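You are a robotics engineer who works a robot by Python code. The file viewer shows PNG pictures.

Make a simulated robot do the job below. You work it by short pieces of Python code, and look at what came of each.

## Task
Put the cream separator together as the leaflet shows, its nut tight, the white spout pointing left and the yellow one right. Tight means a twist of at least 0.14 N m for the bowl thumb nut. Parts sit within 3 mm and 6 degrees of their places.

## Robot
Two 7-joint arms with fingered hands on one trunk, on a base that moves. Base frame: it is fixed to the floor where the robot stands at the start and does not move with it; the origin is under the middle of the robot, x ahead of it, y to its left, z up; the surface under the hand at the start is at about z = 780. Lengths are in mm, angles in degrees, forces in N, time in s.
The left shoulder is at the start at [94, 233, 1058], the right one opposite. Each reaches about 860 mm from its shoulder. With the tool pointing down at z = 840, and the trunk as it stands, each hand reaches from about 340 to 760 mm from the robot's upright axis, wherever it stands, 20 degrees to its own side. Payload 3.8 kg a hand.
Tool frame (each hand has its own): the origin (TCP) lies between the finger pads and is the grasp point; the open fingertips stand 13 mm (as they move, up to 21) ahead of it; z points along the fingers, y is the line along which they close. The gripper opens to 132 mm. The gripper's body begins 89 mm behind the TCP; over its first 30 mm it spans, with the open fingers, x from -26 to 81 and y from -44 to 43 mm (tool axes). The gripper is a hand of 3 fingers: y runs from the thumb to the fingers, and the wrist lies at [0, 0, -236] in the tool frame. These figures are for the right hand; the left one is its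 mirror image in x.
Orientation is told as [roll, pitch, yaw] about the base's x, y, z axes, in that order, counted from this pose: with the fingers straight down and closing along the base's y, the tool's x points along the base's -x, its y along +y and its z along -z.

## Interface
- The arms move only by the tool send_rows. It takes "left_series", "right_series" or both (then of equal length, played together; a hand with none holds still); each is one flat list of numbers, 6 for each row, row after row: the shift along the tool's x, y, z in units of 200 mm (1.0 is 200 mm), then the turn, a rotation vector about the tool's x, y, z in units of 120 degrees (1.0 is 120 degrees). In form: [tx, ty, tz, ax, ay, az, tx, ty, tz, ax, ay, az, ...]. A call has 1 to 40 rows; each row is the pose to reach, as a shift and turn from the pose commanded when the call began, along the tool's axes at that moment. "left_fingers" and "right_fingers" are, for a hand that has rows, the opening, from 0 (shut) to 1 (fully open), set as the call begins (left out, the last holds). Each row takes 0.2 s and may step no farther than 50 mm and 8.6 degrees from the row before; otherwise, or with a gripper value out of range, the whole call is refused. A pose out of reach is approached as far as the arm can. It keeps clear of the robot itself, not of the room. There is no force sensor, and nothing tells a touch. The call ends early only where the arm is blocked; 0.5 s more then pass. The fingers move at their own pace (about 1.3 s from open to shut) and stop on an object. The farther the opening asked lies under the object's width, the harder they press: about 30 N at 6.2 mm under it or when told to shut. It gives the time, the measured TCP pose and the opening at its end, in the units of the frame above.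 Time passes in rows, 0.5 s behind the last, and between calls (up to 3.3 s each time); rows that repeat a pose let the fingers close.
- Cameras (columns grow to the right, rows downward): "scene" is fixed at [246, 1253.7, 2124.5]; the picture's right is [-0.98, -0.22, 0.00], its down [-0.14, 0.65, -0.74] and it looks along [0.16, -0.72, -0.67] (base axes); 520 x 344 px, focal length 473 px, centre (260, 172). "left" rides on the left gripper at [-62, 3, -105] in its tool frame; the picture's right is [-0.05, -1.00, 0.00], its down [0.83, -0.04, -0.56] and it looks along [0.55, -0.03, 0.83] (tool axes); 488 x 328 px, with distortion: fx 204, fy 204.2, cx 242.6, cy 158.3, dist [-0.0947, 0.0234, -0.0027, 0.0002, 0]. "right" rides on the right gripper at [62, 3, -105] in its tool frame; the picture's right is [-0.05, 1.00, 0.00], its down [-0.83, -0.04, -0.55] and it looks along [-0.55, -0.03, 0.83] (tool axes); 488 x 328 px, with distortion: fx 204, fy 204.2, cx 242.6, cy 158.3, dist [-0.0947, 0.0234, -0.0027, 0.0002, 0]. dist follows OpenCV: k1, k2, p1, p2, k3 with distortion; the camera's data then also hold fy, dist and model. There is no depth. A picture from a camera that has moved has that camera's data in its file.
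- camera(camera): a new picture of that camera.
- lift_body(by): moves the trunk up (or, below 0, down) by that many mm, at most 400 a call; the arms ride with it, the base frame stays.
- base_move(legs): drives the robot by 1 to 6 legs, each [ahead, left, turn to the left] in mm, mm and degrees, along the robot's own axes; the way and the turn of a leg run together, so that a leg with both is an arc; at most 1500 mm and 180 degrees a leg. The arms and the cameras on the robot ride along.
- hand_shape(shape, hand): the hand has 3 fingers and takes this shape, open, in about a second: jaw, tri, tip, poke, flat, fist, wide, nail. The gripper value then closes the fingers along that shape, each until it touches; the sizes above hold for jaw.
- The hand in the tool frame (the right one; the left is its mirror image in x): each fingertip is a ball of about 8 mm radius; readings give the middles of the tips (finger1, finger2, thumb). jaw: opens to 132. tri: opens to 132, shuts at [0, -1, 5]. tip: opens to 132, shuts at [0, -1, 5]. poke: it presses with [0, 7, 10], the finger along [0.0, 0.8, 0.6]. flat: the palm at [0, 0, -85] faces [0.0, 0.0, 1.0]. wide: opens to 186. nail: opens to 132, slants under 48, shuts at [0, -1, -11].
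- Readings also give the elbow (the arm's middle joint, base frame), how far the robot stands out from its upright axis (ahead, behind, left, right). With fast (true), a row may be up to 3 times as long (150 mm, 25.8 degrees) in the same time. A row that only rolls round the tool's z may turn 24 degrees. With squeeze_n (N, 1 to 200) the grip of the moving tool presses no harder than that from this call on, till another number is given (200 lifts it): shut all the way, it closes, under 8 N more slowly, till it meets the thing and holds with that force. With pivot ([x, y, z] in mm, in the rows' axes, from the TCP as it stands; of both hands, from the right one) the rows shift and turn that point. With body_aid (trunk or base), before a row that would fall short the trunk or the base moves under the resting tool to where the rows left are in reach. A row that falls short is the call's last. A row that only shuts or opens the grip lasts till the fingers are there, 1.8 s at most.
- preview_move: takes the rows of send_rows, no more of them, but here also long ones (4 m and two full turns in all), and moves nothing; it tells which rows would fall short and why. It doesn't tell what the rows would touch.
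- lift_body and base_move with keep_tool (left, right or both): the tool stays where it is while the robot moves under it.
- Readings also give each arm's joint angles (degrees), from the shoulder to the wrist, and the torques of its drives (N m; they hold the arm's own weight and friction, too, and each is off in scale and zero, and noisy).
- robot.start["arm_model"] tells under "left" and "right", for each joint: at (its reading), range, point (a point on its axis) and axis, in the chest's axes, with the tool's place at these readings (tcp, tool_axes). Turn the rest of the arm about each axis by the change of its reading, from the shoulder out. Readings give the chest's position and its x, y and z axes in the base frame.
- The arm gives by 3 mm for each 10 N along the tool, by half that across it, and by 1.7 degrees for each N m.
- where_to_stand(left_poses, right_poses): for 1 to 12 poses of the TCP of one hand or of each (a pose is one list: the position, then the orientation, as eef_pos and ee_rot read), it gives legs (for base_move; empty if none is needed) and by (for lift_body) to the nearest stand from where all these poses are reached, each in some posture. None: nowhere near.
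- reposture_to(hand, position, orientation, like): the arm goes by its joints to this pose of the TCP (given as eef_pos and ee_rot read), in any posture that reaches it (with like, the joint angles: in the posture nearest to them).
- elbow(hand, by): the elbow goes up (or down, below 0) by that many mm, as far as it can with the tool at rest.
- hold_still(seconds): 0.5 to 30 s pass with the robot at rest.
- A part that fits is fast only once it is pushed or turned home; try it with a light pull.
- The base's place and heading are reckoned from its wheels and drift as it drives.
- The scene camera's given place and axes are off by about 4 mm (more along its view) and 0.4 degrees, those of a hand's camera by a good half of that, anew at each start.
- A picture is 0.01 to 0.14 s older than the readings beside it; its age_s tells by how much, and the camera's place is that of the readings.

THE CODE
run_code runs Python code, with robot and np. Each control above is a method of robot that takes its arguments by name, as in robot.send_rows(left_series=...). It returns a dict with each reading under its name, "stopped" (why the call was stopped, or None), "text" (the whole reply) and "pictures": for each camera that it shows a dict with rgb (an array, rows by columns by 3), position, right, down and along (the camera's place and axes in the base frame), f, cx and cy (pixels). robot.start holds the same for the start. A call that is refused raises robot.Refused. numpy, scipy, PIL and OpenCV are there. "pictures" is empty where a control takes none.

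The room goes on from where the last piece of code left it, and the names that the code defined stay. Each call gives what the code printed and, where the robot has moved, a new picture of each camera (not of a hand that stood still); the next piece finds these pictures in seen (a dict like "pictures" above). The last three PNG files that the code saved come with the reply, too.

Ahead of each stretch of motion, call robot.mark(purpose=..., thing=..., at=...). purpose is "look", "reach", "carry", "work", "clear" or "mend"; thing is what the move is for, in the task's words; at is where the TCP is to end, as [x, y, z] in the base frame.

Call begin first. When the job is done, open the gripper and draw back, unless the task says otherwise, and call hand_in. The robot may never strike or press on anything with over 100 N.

Request:
begin()

```text
The code runs in /workdir/runs/start0.
clock: 0.0
left_eef_pos: [420.9, 125.5, 1047.3]
left_ee_rot: [0.0, 0.0, 0.1]
left_gripper_width: 131.9
left_shape: jaw
left_fingertips: [[-12.5, 74.1, 5.4], [11.9, 74.2, 5.7], [0.0, -74.6, 3.8]]
left_joint angles: [124.2, 61.1, -49.6, 108.2, -65.3, 114.9, -6.3]
left_joint torques: [13.11, 4.37, 5.74, -1.88, 0.13, 0.04, 0.01]
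left_elbow: [366.4, 384.7, 1146.9]
right_eef_pos: [441.8, -243.5, 1047.8]
right_ee_rot: [0.0, -0.1, 0.0]
right_gripper_width: 132.0
right_shape: jaw
right_fingertips: [[12.2, 73.7, 5.0], [-12.2, 73.9, 4.6], [0.1, -74.9, 4.5]]
right_joint angles: [120.3, 80.0, -50.9, 107.5, 114.4, -115.2, -26.6]
right_joint torques: [14.91, 2.98, 4.18, -1.56, -0.03, 0.03, 0.11]
right_elbow: [299.2, -466.8, 1144.9]
trunk travel left (down, up): [-350.0, 132.0]
robot x, y, heading: [-1.1, -0.9, -0.3]
stands out: [508.0, 280.0, 457.0, 540.0]
chest position: [46.7, -0.5, 1048.5]
chest axes: [[0.874, 0.0, -0.4859], [0.0, 1.0, 0.0], [0.4859, 0.0, 0.874]]
at 0 s; pictures: scene, right, left
```

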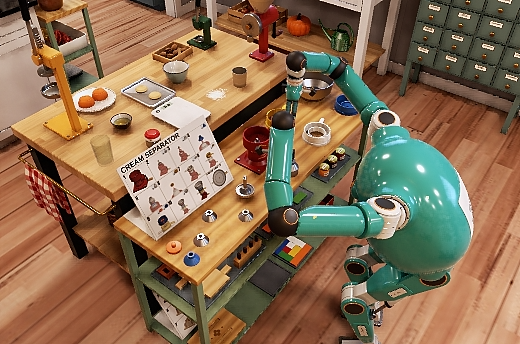

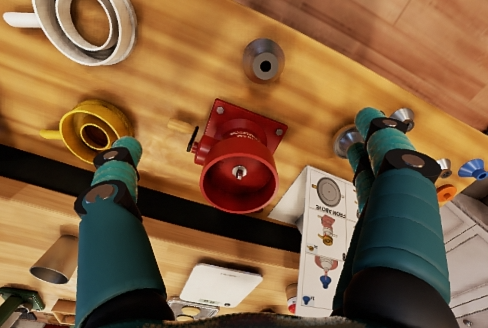

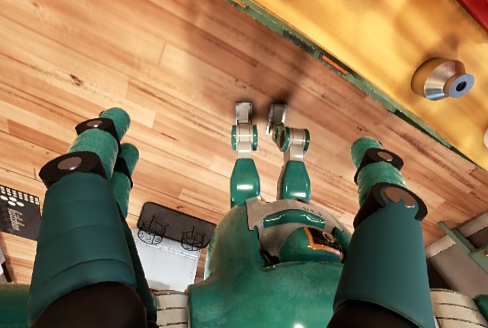

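```python
import numpy as np, cv2
from PIL import Image
S=robot.start
print(S.keys())
for k,p in S['pictures'].items():
    print(k,{a:(b if a!='rgb' else b.shape) for a,b in p.items()})
def up(img,box=None,s=3,name='a.png'):
    im=Image.fromarray(img)
    if box: im=im.crop(box)
    im=im.resize((int(im.width*s),int(im.height*s)),Image.LANCZOS); im.save(name)
P=S['pictures']
up(P['scene']['rgb'],(100,100,260,280),6,'a.png')
up(P['scene']['rgb'],(200,50,380,230),6,'b.png')
up(P['right']['rgb'],None,3,'c.png')
print(S['arm_model'])
```

```text
dict_keys(['stopped', 'text', 'clock', 'left_eef_pos', 'left_ee_rot', 'left_gripper_width', 'left_shape', 'left_fingertips', 'left_joint angles', 'left_joint torques', 'left_elbow', 'right_eef_pos', 'right_ee_rot', 'right_gripper_width', 'right_shape', 'right_fingertips', 'right_joint angles', 'right_joint torques', 'right_elbow', 'trunk travel left (down, up)', 'robot x, y, heading', 'stands out', 'chest position', 'chest axes', 'pictures', 'arm_model'])
scene {'position': array([ 246. , 1253.7, 2124.5]), 'right': array([-0.9764, -0.216 ,  0.    ]), 'down': array([-0.1449,  0.6549, -0.7417]), 'along': array([ 0.1602, -0.7242, -0.6708]), 'f': 472.6, 'cx': 260.0, 'cy': 172.0, 'age_s': 0.104, 'rgb': (344, 520, 3)}
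right {'position': array([ 378.4, -241.2, 1152.3]), 'right': array([5.130e-02, 9.986e-01, 7.000e-04]), 'down': array([ 0.8308, -0.0431,  0.555 ]), 'along': array([ 0.5543, -0.0279, -0.8319]), 'f': 204.0, 'cx': 242.6, 'cy': 158.3, 'fy': 204.2, 'dist': array([-0.0947,  0.0234, -0.0027,  0.0002,  0.    ]), 'model': 'radial', 'age_s': 0.023, 'rgb': (328, 488, 3)}
left {'position': array([ 483.4,  129.7, 1152.3]), 'right': array([ 5.330e-02, -9.986e-01,  3.000e-04]), 'down': array([-0.8307, -0.0442,  0.555 ]), 'along': array([-0.5541, -0.0298, -0.8319]), 'f': 204.0, 'cx': 242.6, 'cy': 158.3, 'fy': 204.2, 'dist': array([-0.0947,  0.0234, -0.0027,  0.0002,  0.    ]), 'model': 'radial', 'age_s': 0.053, 'rgb': (328, 488, 3)}
{'left': {'at': [124.24, 61.14, -49.58, 108.16, -65.29, 114.93, -6.31], 'range': [[-66.0, 170.0], [-23.0, 147.0], [-147.0, 147.0], [2.0, 144.0], [-164.0, 164.0], [-115.0, 115.0], [-172.0, 172.0]], 'point': [[20.0, 173.9, 0.0], [36.9, 233.5, 30.5], [94.4, 286.0, 87.7], [230.9, 385.9, 240.1], [237.1, 308.2, 302.4], [213.4, 125.9, 387.0], [240.1, 125.9, 338.9]], 'axis': [[0.0, -0.9553, -0.2955], [-0.5627, -0.2443, 0.7897], [-0.5952, -0.5433, -0.5921], [0.8004, -0.3348, -0.4973], [0.1172, 0.9009, -0.418], [0.8687, 0.111, 0.4828], [-0.4858, 0.0008, 0.8741]], 'slides': [False, False, False, False, False, False, False], 'tcp': [328.2, 125.7, 180.4], 'tool_axes': [[-0.8741, -0.001, -0.4858], [-0.0005, 1.0, -0.0012], [0.4858, -0.0008, -0.8741]]}, 'right': {'at': [120.26, 80.04, -50.89, 107.45, 114.45, -115.16, -26.64], 'range': [[-66.0, 170.0], [-23.0, 147.0], [-147.0, 147.0], [2.0, 144.0], [-164.0, 164.0], [-115.0, 115.0], [-172.0, 172.0]], 'point': [[20.0, -173.9, 0.0], [37.6, -233.9, 29.3], [75.7, -309.5, 76.0], [172.9, -468.2, 207.0], [200.6, -407.9, 281.5], [230.5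, -244.2, 396.6], [257.2, -244.2, 348.6]], 'axis': [[0.0, -0.9553, 0.2955], [0.5038, -0.2553, -0.8252], [0.3942, -0.7821, 0.4826], [-0.8758, -0.1605, 0.4552], [0.1476, 0.8089, 0.5691], [0.7808, -0.4485, 0.435], [0.4867, 0.0001, -0.8736]], 'slides': [False, False, False, False, False, False, False], 'tcp': [345.5, -244.2, 190.2], 'tool_axes': [[-0.8736, 0.0, -0.4867], [0.0, 1.0, 0.0001], [0.4867, 0.0001, -0.8736]]}}
at 0 s; pictures: a.png, b.png, c.png
```

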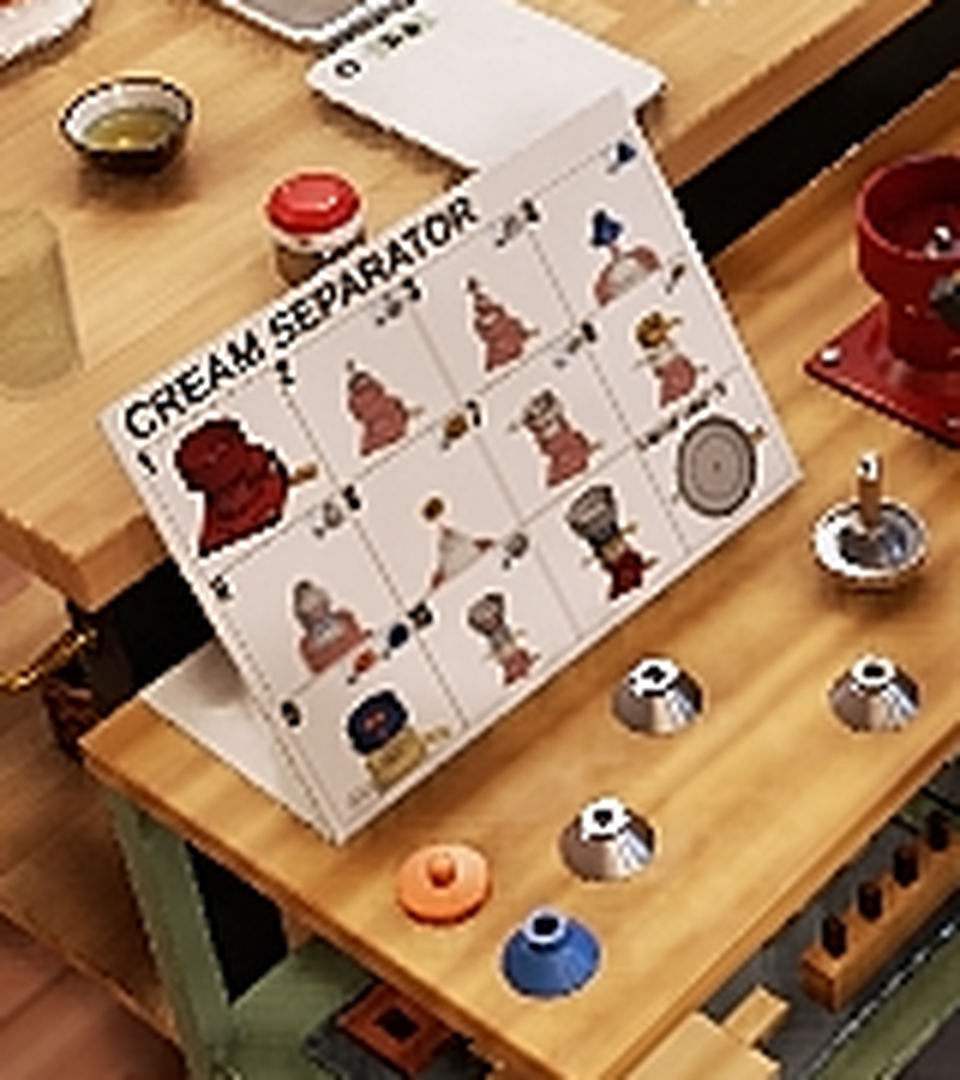

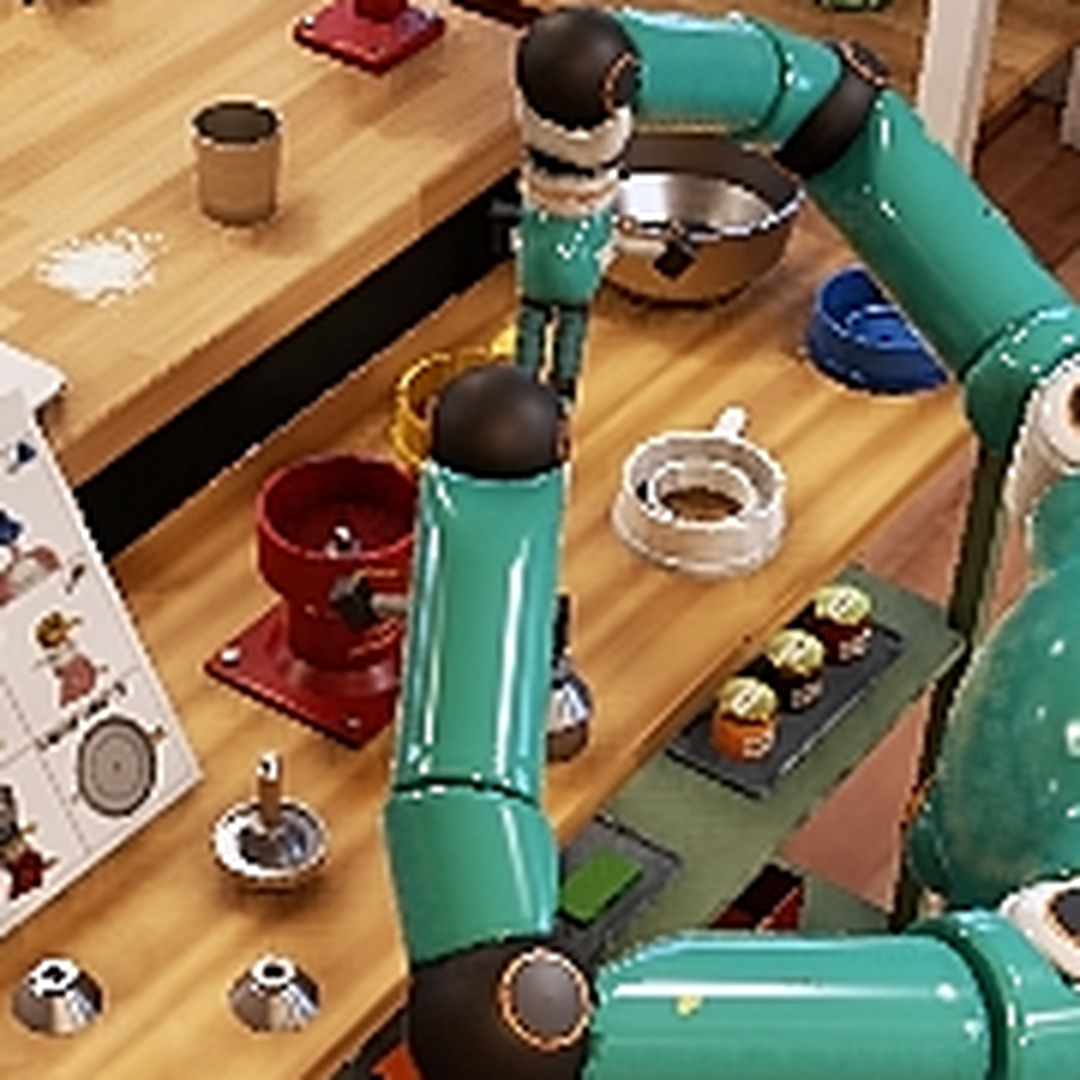

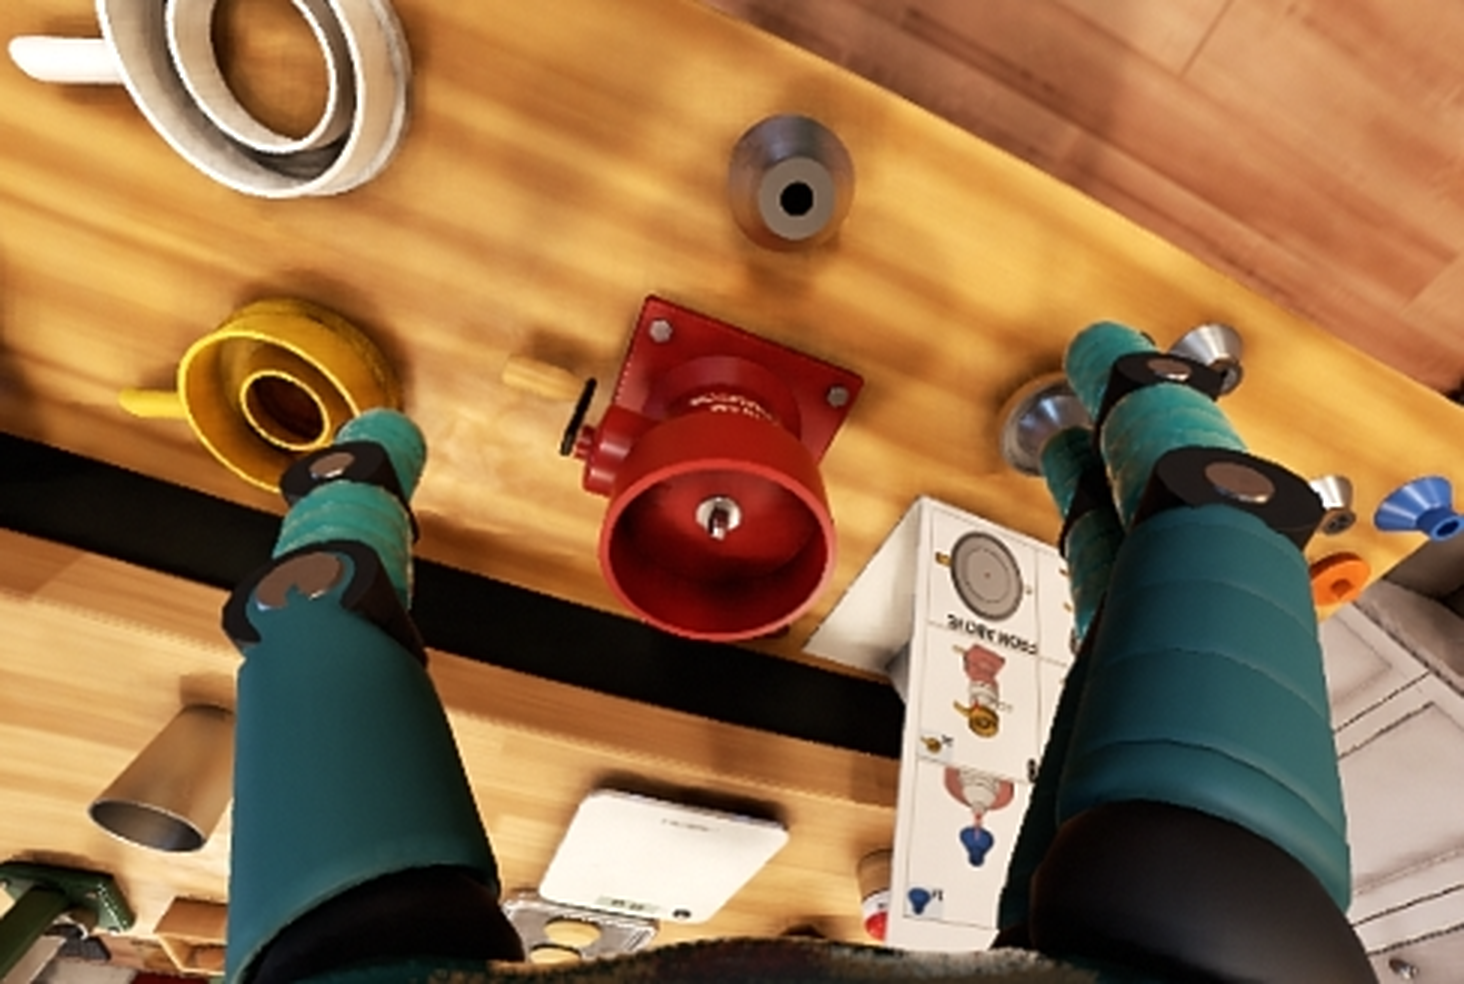

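```python
from scipy.spatial.transform import Rotation as Rot
def ray(p,u,v):
    if 'dist' in p:
        K=np.array([[p['f'],0,p['cx']],[0,p['fy'],p['cy']],[0,0,1.]])
        xy=cv2.undistortPointsIter(np.array([[[u,v]]],float),K,np.array(p['dist'],float),None,None,(3,100,1e-9))[0,0]
    else: xy=((u-p['cx'])/p['f'],(v-p['cy'])/p['f'])
    d=np.array(p['right'])*xy[0]+np.array(p['down'])*xy[1]+np.array(p['along'])
    return np.array(p['position'],float),d/np.linalg.norm(d)
def onz(p,u,v,z):
    o,d=ray(p,u,v); return o+d*(z-o[2])/d[2]
def proj(p,X):
    X=np.atleast_2d(np.array(X,float))-np.array(p['position'])
    x=X@np.array(p['right']);y=X@np.array(p['down']);z=X@np.array(p['along'])
    x=x/z;y=y/z
    if 'dist' in p:
        k1,k2,p1,p2,k3=p['dist'];r2=x*x+y*y;g=1+k1*r2+k2*r2**2+k3*r2**3
        x,y=x*g+2*p1*x*y+p2*(r2+2*x*x),y*g+p1*(r2+2*y*y)+2*p2*x*y
        return np.c_[p['f']*x+p['cx'],p['fy']*y+p['cy']]
    return np.c_[p['f']*x+p['cx'],p['f']*y+p['cy']]
def tri(obs):
    A=np.zeros((3,3));b=np.zeros(3);rs=[]
    for p,u,v in obs:
        o,d=ray(p,u,v);M=np.eye(3)-np.outer(d,d);A+=M;b+=M@o;rs.append((o,M))
    X=np.linalg.solve(A,b)
    return X,[round(float(np.linalg.norm(M@(X-o))),1) for o,M in rs]
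np.set_printoptions(precision=1,suppress=True)
sc=P['scene'];rc=P['right'];lc=P['left']
def A(u,v): return (100+u/6-.5,100+v/6-.5)
def B(u,v): return (200+u/6-.5,50+v/6-.5)
def C(u,v): return (u/3-.5,v/3-.5)
for n,uv,z in [('disc1',A(657,705),782),('disc2',A(875,703),782),('disc3',A(608,848),782),('blue',A(551,960),782),('float',A(444,888),788),('bowlbase',A(868,545),800),
 ('leaf BL',A(338,843),780),('leaf BR',A(803,478),780),('tabcornerFL',A(595,1095),780),('tabcornerBL',A(80,742),780),('white',B(700,520),790),('tank',B(690,250),790),('blue cup',B(885,350),790),
 ('plate c1',B(207,668),785),('plate c2',B(358,738),785)]:
    print(n,onz(sc,*uv,z))
print('spindle',tri([(sc,*B(343,535)),(rc,*C(718,530))]))
print('leaf BR',tri([(sc,*A(803,478)),(rc,*C(920,497))]))
print('blue top',tri([(sc,*A(546,925)),(rc,*C(1443,523))]))
print('hood top',tri([(lc,461,86),(rc,*C(797,198))]))
print('bolt',tri([(sc,*B(351,722)),(rc,*C(838,396))]))
for uv in [(700,3),(1460,420)]: print('edge',onz(rc,*C(*uv),780))
up(P['left']['rgb'],None,3,'a.png')
up(P['scene']['rgb'],None,3,'b.png')
up(np.rot90(P['right']['rgb'],2).copy(),(90,0,210,180),7,'c.png')
```

```text
disc1 [701.9  97.5 782. ]
disc2 [566.4  65.8 782. ]
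disc3 [696.5 216.4 782. ]
blue [703.2 304.2 782. ]
float [780.7 271.5 788. ]
bowlbase [600.6 -55.6 800. ]
leaf BL [859.1 246.7 780. ]
leaf BR [ 666.1 -130.3  780. ]
tabcornerFL [649.6 386.9 780. ]
tabcornerBL [1048.9  204.7  780. ]
white [ 365.7 -482.4  790. ]
tank [ 423.6 -859.   790. ]
blue cup [ 246.3 -742.8  790. ]
plate c1 [ 691.6 -238.6  785. ]
plate c2 [ 568.7 -188.6  785. ]
spindle (array([ 589.9, -260.2,  899.8]), [8.0, 8.0])
leaf BR (array([ 655.4, -114.6,  789.2]), [7.9, 7.9])
blue top (array([693.1, 308. , 812.6]), [10.3, 10.3])
hood top (array([ 430.4, -212.8,  849.1]), [3.0, 3.0])
bolt (array([ 564.6, -181.6,  800.5]), [8.8, 8.8])
edge [ 343.2 -253.8  780. ]
edge [606.5 301.9 780. ]
at 0 s; pictures: a.png, b.png, c.png
```

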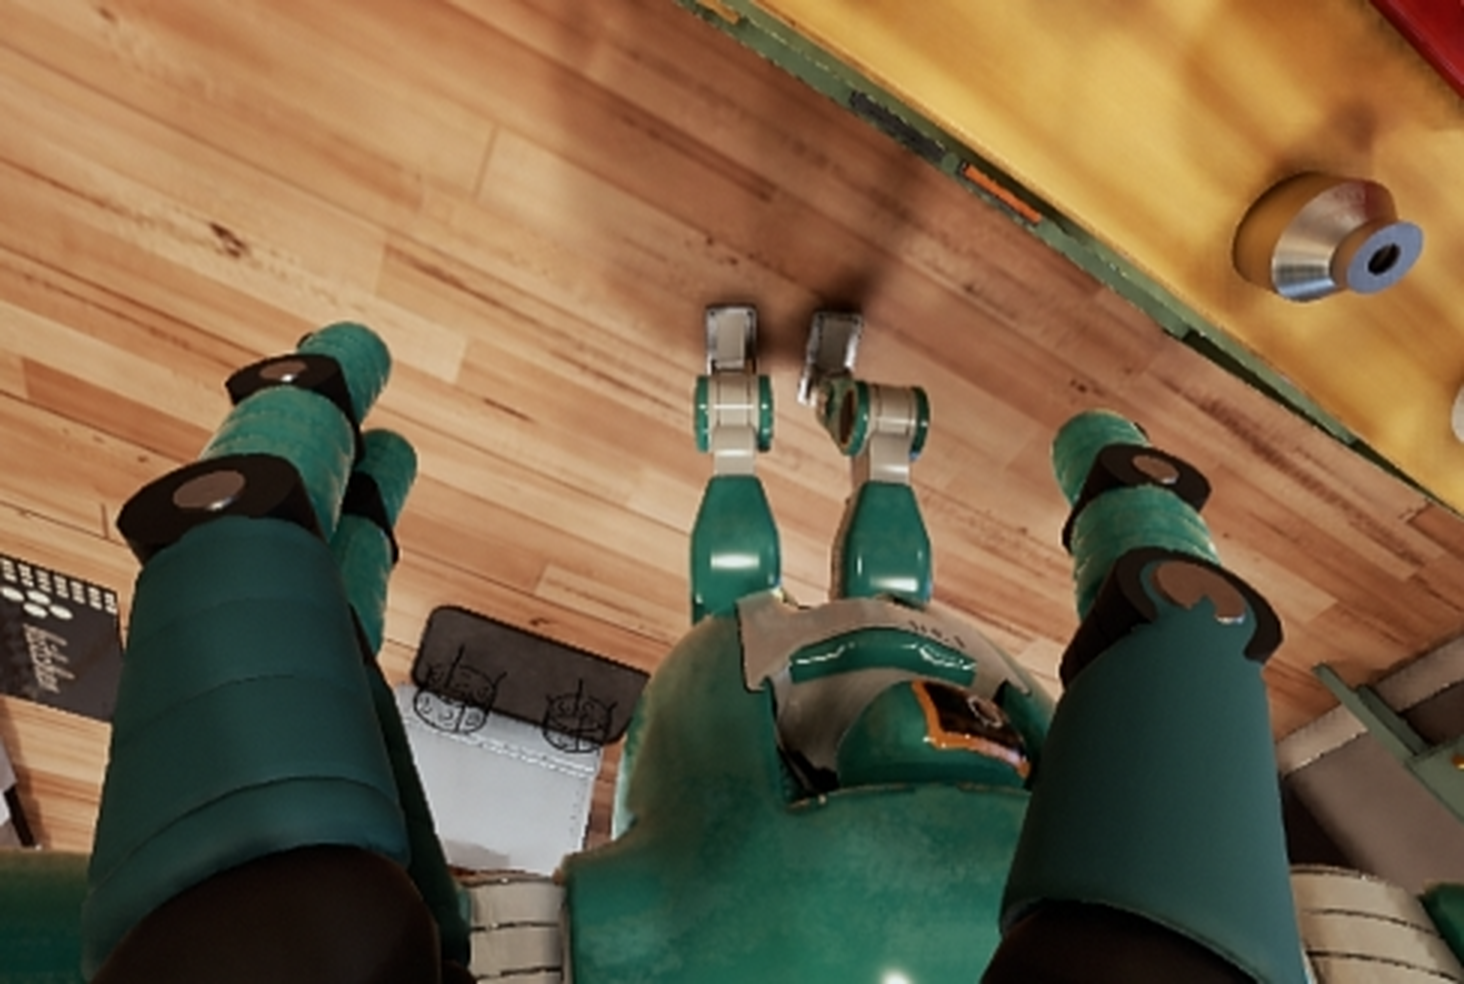

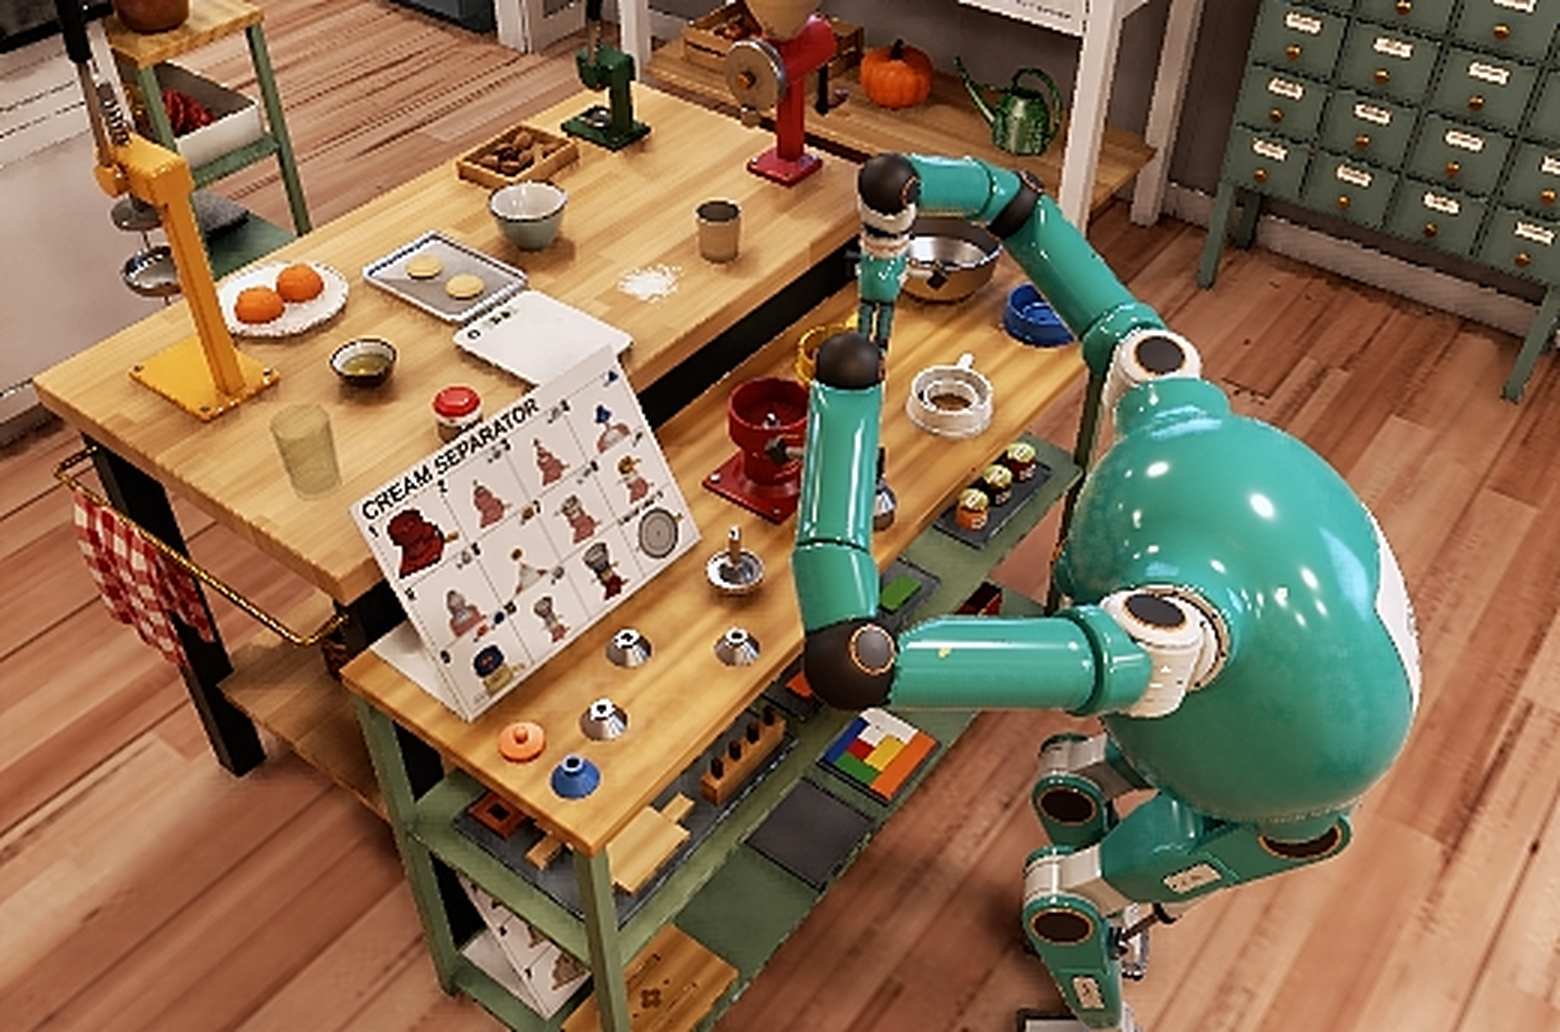

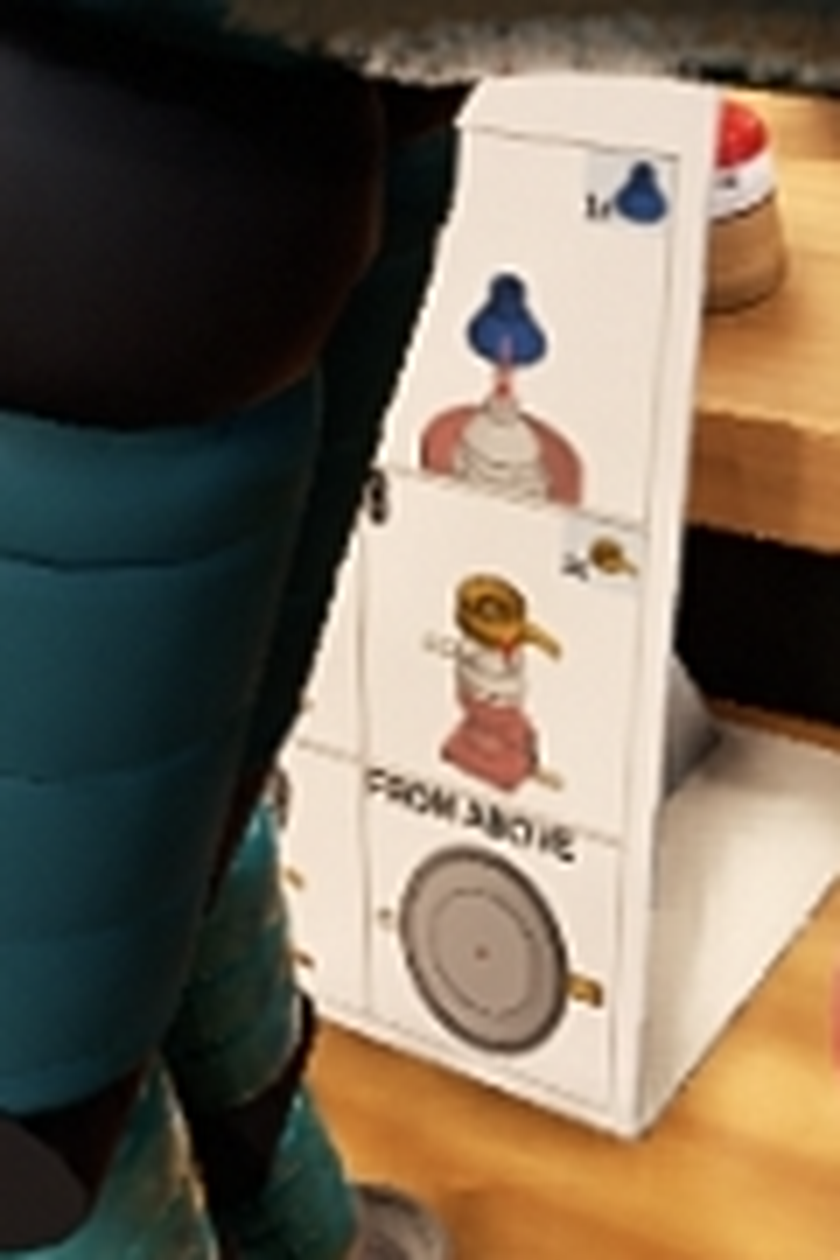

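```python
def D(u,v): return (u/3-.5,v/3-.5)
print('left knee',tri([(sc,*D(1055,905)),(lc,*C(735,410))]))
print('right knee',tri([(sc,*D(1060,790)),(lc,*C(890,415))]))
for uv in [(650,296),(862,378)]: print('plate',onz(rc,*C(*uv),790))
for uv in [(660,329),(838,396)]: print('bolt',onz(rc,*C(*uv),795))
for uv in [(735,0),(1000,160),(1463,495)]: print('edgeL',onz(lc,*C(*uv),780))
for uv in [(700,3),(1000,165),(1460,420)]: print('edgeR',onz(rc,*C(*uv),780))
for z in (900,920,940):
    pts=np.array([onz(rc,*C(*uv),z) for uv in [(600,550),(836,545),(718,458),(718,640)]]);print(z,pts.round())
print('yellow',onz(rc,*C(287,408),830))
r=robot.where_to_stand(left_poses=[[780,270,820,0,0,65],[590,-260,1050,0,0,65],[566,66,810,0,0,65]],right_poses=[[424,-859,860,0,0,-25],[590,-260,1130,0,0,-25],[430,-213,830,0,0,-25]])
print(r)
```

```text
left knee (array([109.3, 104.8, 421.4]), [5.9, 5.9])
right knee (array([ 114.3, -102.2,  416.5]), [10.4, 10.4])
plate [ 487.9 -294.1  790. ]
plate [ 548.1 -163.8  790. ]
bolt [ 507.  -289.7  795. ]
bolt [ 557.7 -179.7  795. ]
edgeL [519.2 128.7 780. ]
edgeL [455.5 -23.7 780. ]
edgeL [ 246.3 -491.8  780. ]
edgeR [ 343.2 -253.8  780. ]
edgeR [424.8 -90.9 780. ]
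edgeR [606.5 301.9 780. ]
900 [[ 591. -322.  900.]
 [ 594. -195.  900.]
 [ 536. -255.  900.]
 [ 666. -263.  900.]]
920 [[ 574. -316.  920.]
 [ 577. -198.  920.]
 [ 523. -254.  920.]
 [ 643. -261.  920.]]
940 [[ 557. -309.  940.]
 [ 560. -202.  940.]
 [ 511. -252.  940.]
 [ 620. -259.  940.]]
yellow [ 529.2 -521.8  830. ]
{'stopped': None, 'text': 'legs: None\nby: None', 'legs': None, 'by': None, 'pictures': {}}
at 0 s; pictures: scene
```

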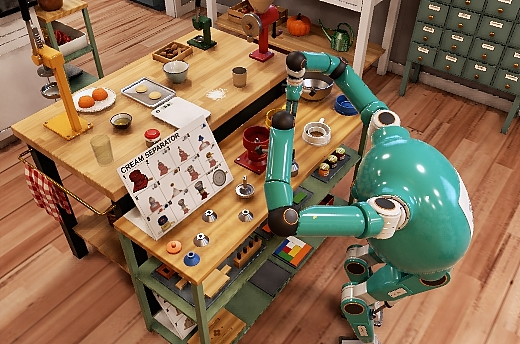

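```python
from scipy.optimize import least_squares
AM=S['arm_model']
R0=np.diag([-1.,1,-1])
def rpy2R(r): return Rot.from_euler('xyz',r,degrees=True).as_matrix()@R0
def R2rpy(R): return Rot.from_matrix(R@R0.T).as_euler('xyz',degrees=True)
def rod(a,t):
    a=a/np.linalg.norm(a);K=np.array([[0,-a[2],a[1]],[a[2],0,-a[0]],[-a[1],a[0],0]]);return np.eye(3)+np.sin(t)*K+(1-np.cos(t))*K@K
def fk(h,q,cp,cR):
    m=AM[h];R=np.eye(3);t=np.zeros(3);el=None
    for i in range(7):
        p=np.array(m['point'][i])
        if i==3: el=R@p+t
        Ri=rod(np.array(m['axis'][i]),np.radians(q[i]-m['at'][i]))
        t=t+R@(p-Ri@p);R=R@Ri
    return cp+cR@(R@np.array(m['tcp'])+t), cR@R@np.array(m['tool_axes']).T, cp+cR@el
def ik(h,pos,R,cp,cR,q0=None):
    m=AM[h];lo,hi=np.array(m['range']).T
    q0=np.clip(np.array(m['at'] if q0 is None else q0,float),lo+1,hi-1)
    def f(q):
        p,Rr,_=fk(h,q,cp,cR)
        return np.r_[p-pos,300*Rot.from_matrix(Rr@R.T).as_rotvec(),0.003*(q-q0)]
    s=least_squares(f,q0,bounds=(lo,hi),max_nfev=60)
    return s.x,np.linalg.norm(s.fun[:6])
cp=np.array(S['chest position']);cR=np.array(S['chest axes']).T
print(fk('left',S['left_joint angles'],cp,cR))
TH=-24.7
Fv=np.array([np.cos(np.radians(TH)),np.sin(np.radians(TH)),0]);Lv=np.array([-Fv[1],Fv[0],0])
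def fl(X): X=np.array(X,float); return np.array([X[:2]@Fv[:2],X[:2]@Lv[:2],X[2]])
def W(f,l,z): return Fv*f+Lv*l+np.array([0,0,z])
# robot frame tests: robot at f=180,l=0
for h,n,X in [('left','bowl',(566,206,850)),('left','disc2',(484,301,805)),('left','disc1',(593,388,805)),('left','blue',(506,575,805)),('left','float',(590,578,805)),('left','mach',(638,9,1030)),
   ('right','hood',(480,-9,840)),('right','white',(537,-280,815)),('right','reg',(540,-567,815)),('right','tank',(680,-540,860)),('right','mach',(638,9,1030)),('right','mach',(638,9,1120))]:
    out=[]
    for yaw in (-135,-90,-45,0,45,90,135,180):
        best=None
        for j7 in (-120,0,120):
            q0=list(AM[h]['at']);q0[6]=j7
            q,e=ik(h,np.array(X)-[160,0,0],rpy2R([0,0,yaw]),cp,cR,q0)
            if best is None or e<best[1]-.5: best=(q,e)
        out.append(f'{yaw}:{best[1]:.0f}/{best[0][6]:.0f}')
    print(h,n,X,out)
```

```text
(array([ 421.1,  125. , 1046.2]), array([[-1., -0., -0.],
       [-0.,  1., -0.],
       [ 0., -0., -1.]]), array([ 365.3,  385.3, 1145.9]))
left bowl (566, 206, 850) ['-135:0/-150', '-90:0/-105', '-45:0/-61', '0:0/-16', '45:0/29', '90:0/74', '135:0/119', '180:0/164']
left disc2 (484, 301, 805) ['-135:0/-162', '-90:0/-117', '-45:0/-72', '0:0/-27', '45:0/18', '90:0/63', '135:0/108', '180:0/153']
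left disc1 (593, 388, 805) ['-135:0/172', '-90:0/-143', '-45:0/-98', '0:0/-53', '45:0/-8', '90:0/37', '135:0/82', '180:0/127']
left blue (506, 575, 805) ['-135:0/133', '-90:0/172', '-45:0/-138', '0:0/-93', '45:0/-48', '90:0/-2', '135:0/43', '180:0/88']
left float (590, 578, 805) ['-135:0/134', '-90:0/172', '-45:0/-136', '0:0/-91', '45:0/-46', '90:0/-1', '135:0/44', '180:0/89']
left mach (638, 9, 1030) ['-135:0/-145', '-90:0/-101', '-45:0/-60', '0:0/-16', '45:0/31', '90:0/76', '135:0/119', '180:0/156']
right hood (480, -9, 840) ['-135:0/157', '-90:0/111', '-45:0/69', '0:0/24', '45:0/-21', '90:0/-66', '135:0/-111', '180:0/-156']
right white (537, -280, 815) ['-135:0/109', '-90:0/64', '-45:0/19', '0:0/-26', '45:0/-71', '90:0/-116', '135:0/-161', '180:0/154']
right reg (540, -567, 815) ['-135:0/46', '-90:0/1', '-45:0/-44', '0:0/-89', '45:0/-134', '90:0/172', '135:0/136', '180:0/-127']
right tank (680, -540, 860) ['-135:0/-139', '-90:0/3', '-45:0/-42', '0:0/-87', '45:0/-132', '90:11/172', '135:0/138', '180:0/93']
right mach (638, 9, 1030) ['-135:0/119', '-90:0/77', '-45:0/31', '0:0/-14', '45:0/-59', '90:0/-101', '135:0/-145', '180:0/160']
right mach (638, 9, 1120) ['-135:0/110', '-90:0/73', '-45:0/19', '0:0/-20', '45:0/-62', '90:0/-107', '135:0/-152', '180:0/152']
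at 0 s; pictures: none, as the robot has not moved
```

```python
robot.mark(purpose='reach',thing='cream separator parts on the bench',at=[590,-130,1047])
r=robot.base_move(legs=[[168,-36,-24.4]])
print(r['text'])
last=r
```

```text
clock: 5.9
left_eef_pos: [573.7, -94.2, 1047.0]
left_ee_rot: [0.1, 0.0, -21.7]
left_gripper_width: 131.9
left_shape: jaw
left_fingertips: [[-12.5, 74.1, 5.4], [11.9, 74.2, 5.7], [0.0, -74.6, 3.8]]
left_joint angles: [124.2, 61.1, -49.6, 108.2, -65.3, 114.9, -6.3]
left_joint torques: [13.18, 4.39, 5.79, -1.87, 0.13, 0.01, 0.01]
left_elbow: [616.3, 167.1, 1146.9]
right_eef_pos: [454.7, -444.8, 1047.2]
right_ee_rot: [0.1, 0.0, -21.6]
right_gripper_width: 132.0
right_shape: jaw
right_fingertips: [[12.2, 73.7, 5.0], [-12.2, 73.9, 4.6], [0.1, -74.9, 4.5]]
right_joint angles: [120.3, 80.0, -50.9, 107.5, 114.4, -115.2, -26.6]
right_joint torques: [15.05, 2.74, 3.94, -1.64, 0.0, 0.02, 0.08]
right_elbow: [238.2, -600.6, 1147.8]
trunk travel left (down, up): [-350.0, 132.0]
robot x, y, heading: [132.9, -51.7, -21.4]
stands out: [508.0, 280.0, 457.0, 540.0]
chest position: [178.6, -71.8, 1049.4]
chest axes: [[0.8119, -0.3237, -0.4859], [0.3703, 0.9289, 0.0], [0.4513, -0.1799, 0.874]]
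stopped in leg 1: the robot was blocked (the scanner: something stands in the base's way); the commanded pose is now the measured one
at 6 s; pictures: scene, right, left
```

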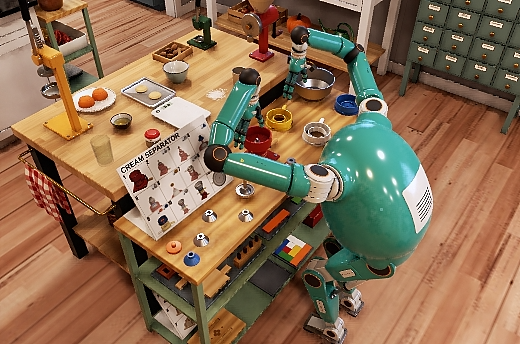

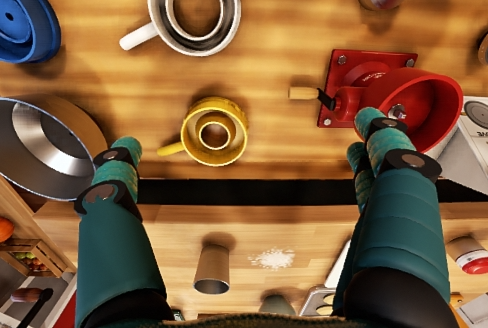

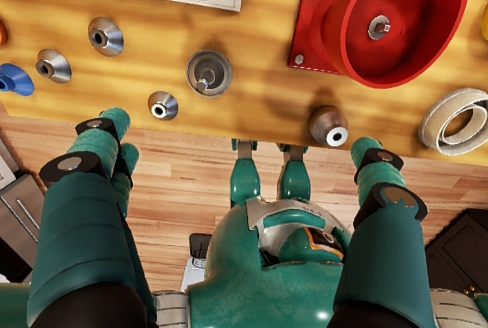

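```python
P1=dict(seen)
up(P1['left']['rgb'],(0,0,488,170),3.5,'a.png')
up(P1['right']['rgb'],(0,0,488,220),3.5,'b.png')
up(P1['scene']['rgb'],(220,50,380,210),7,'c.png')
```

```text
at 6 s; pictures: a.png, b.png, c.png
```

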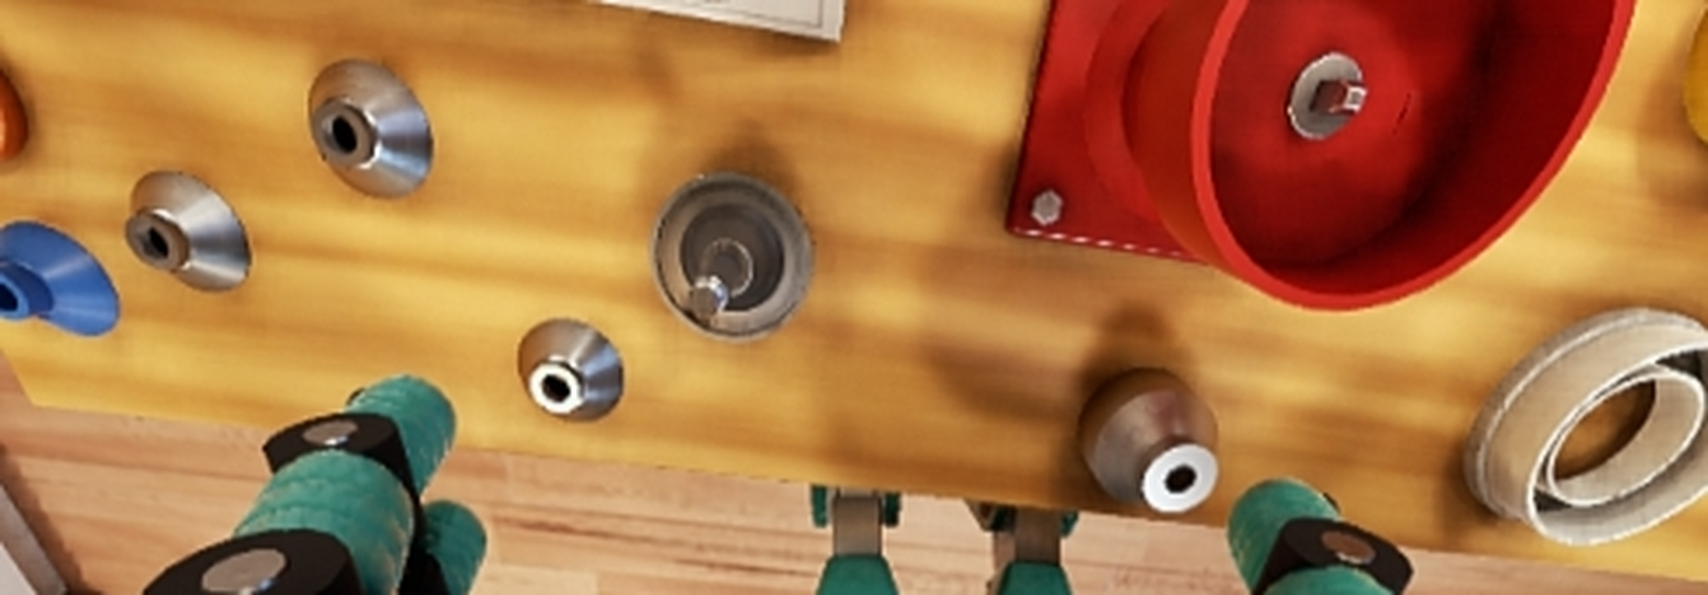

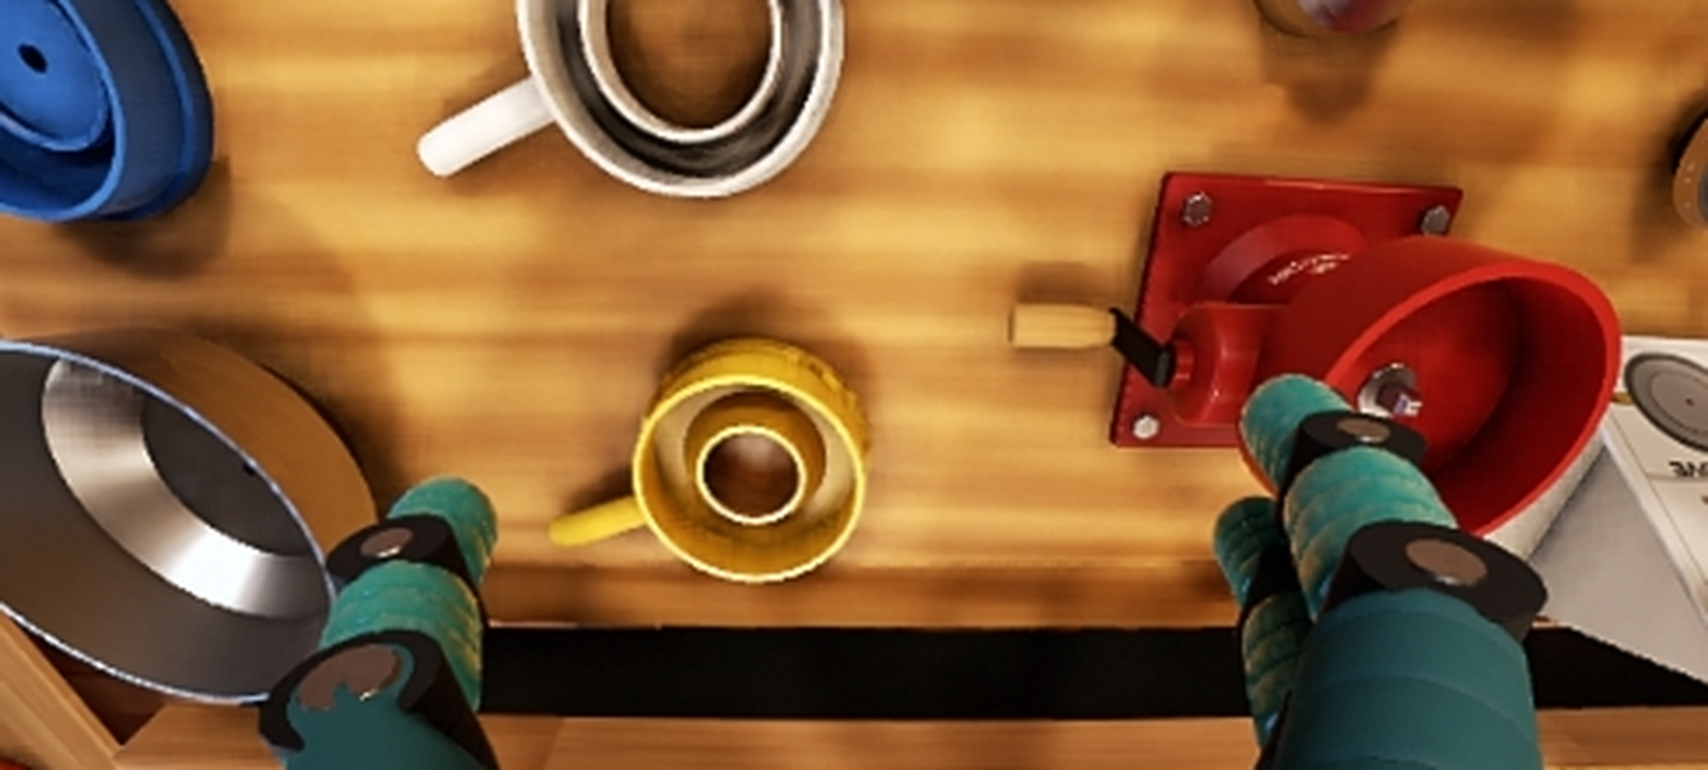

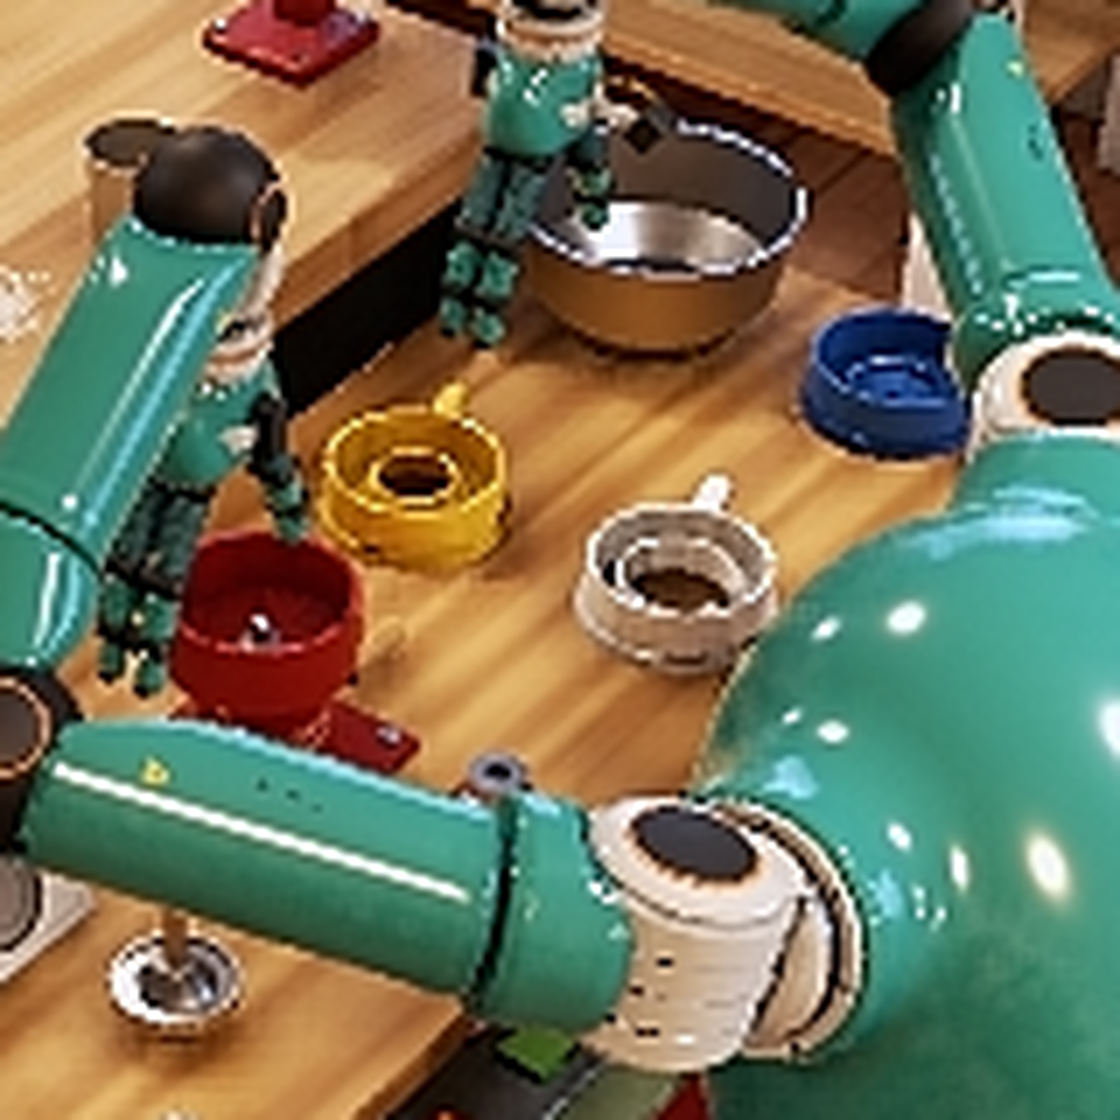

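```python
up(P['scene']['rgb'],(270,50,380,160),9,'a.png')
up(P1['scene']['rgb'],(110,150,330,344),6,'b.png')
up(P1['left']['rgb'],(170,0,420,160),6,'c.png')
```

```text
at 6 s; pictures: a.png, b.png, c.png
```

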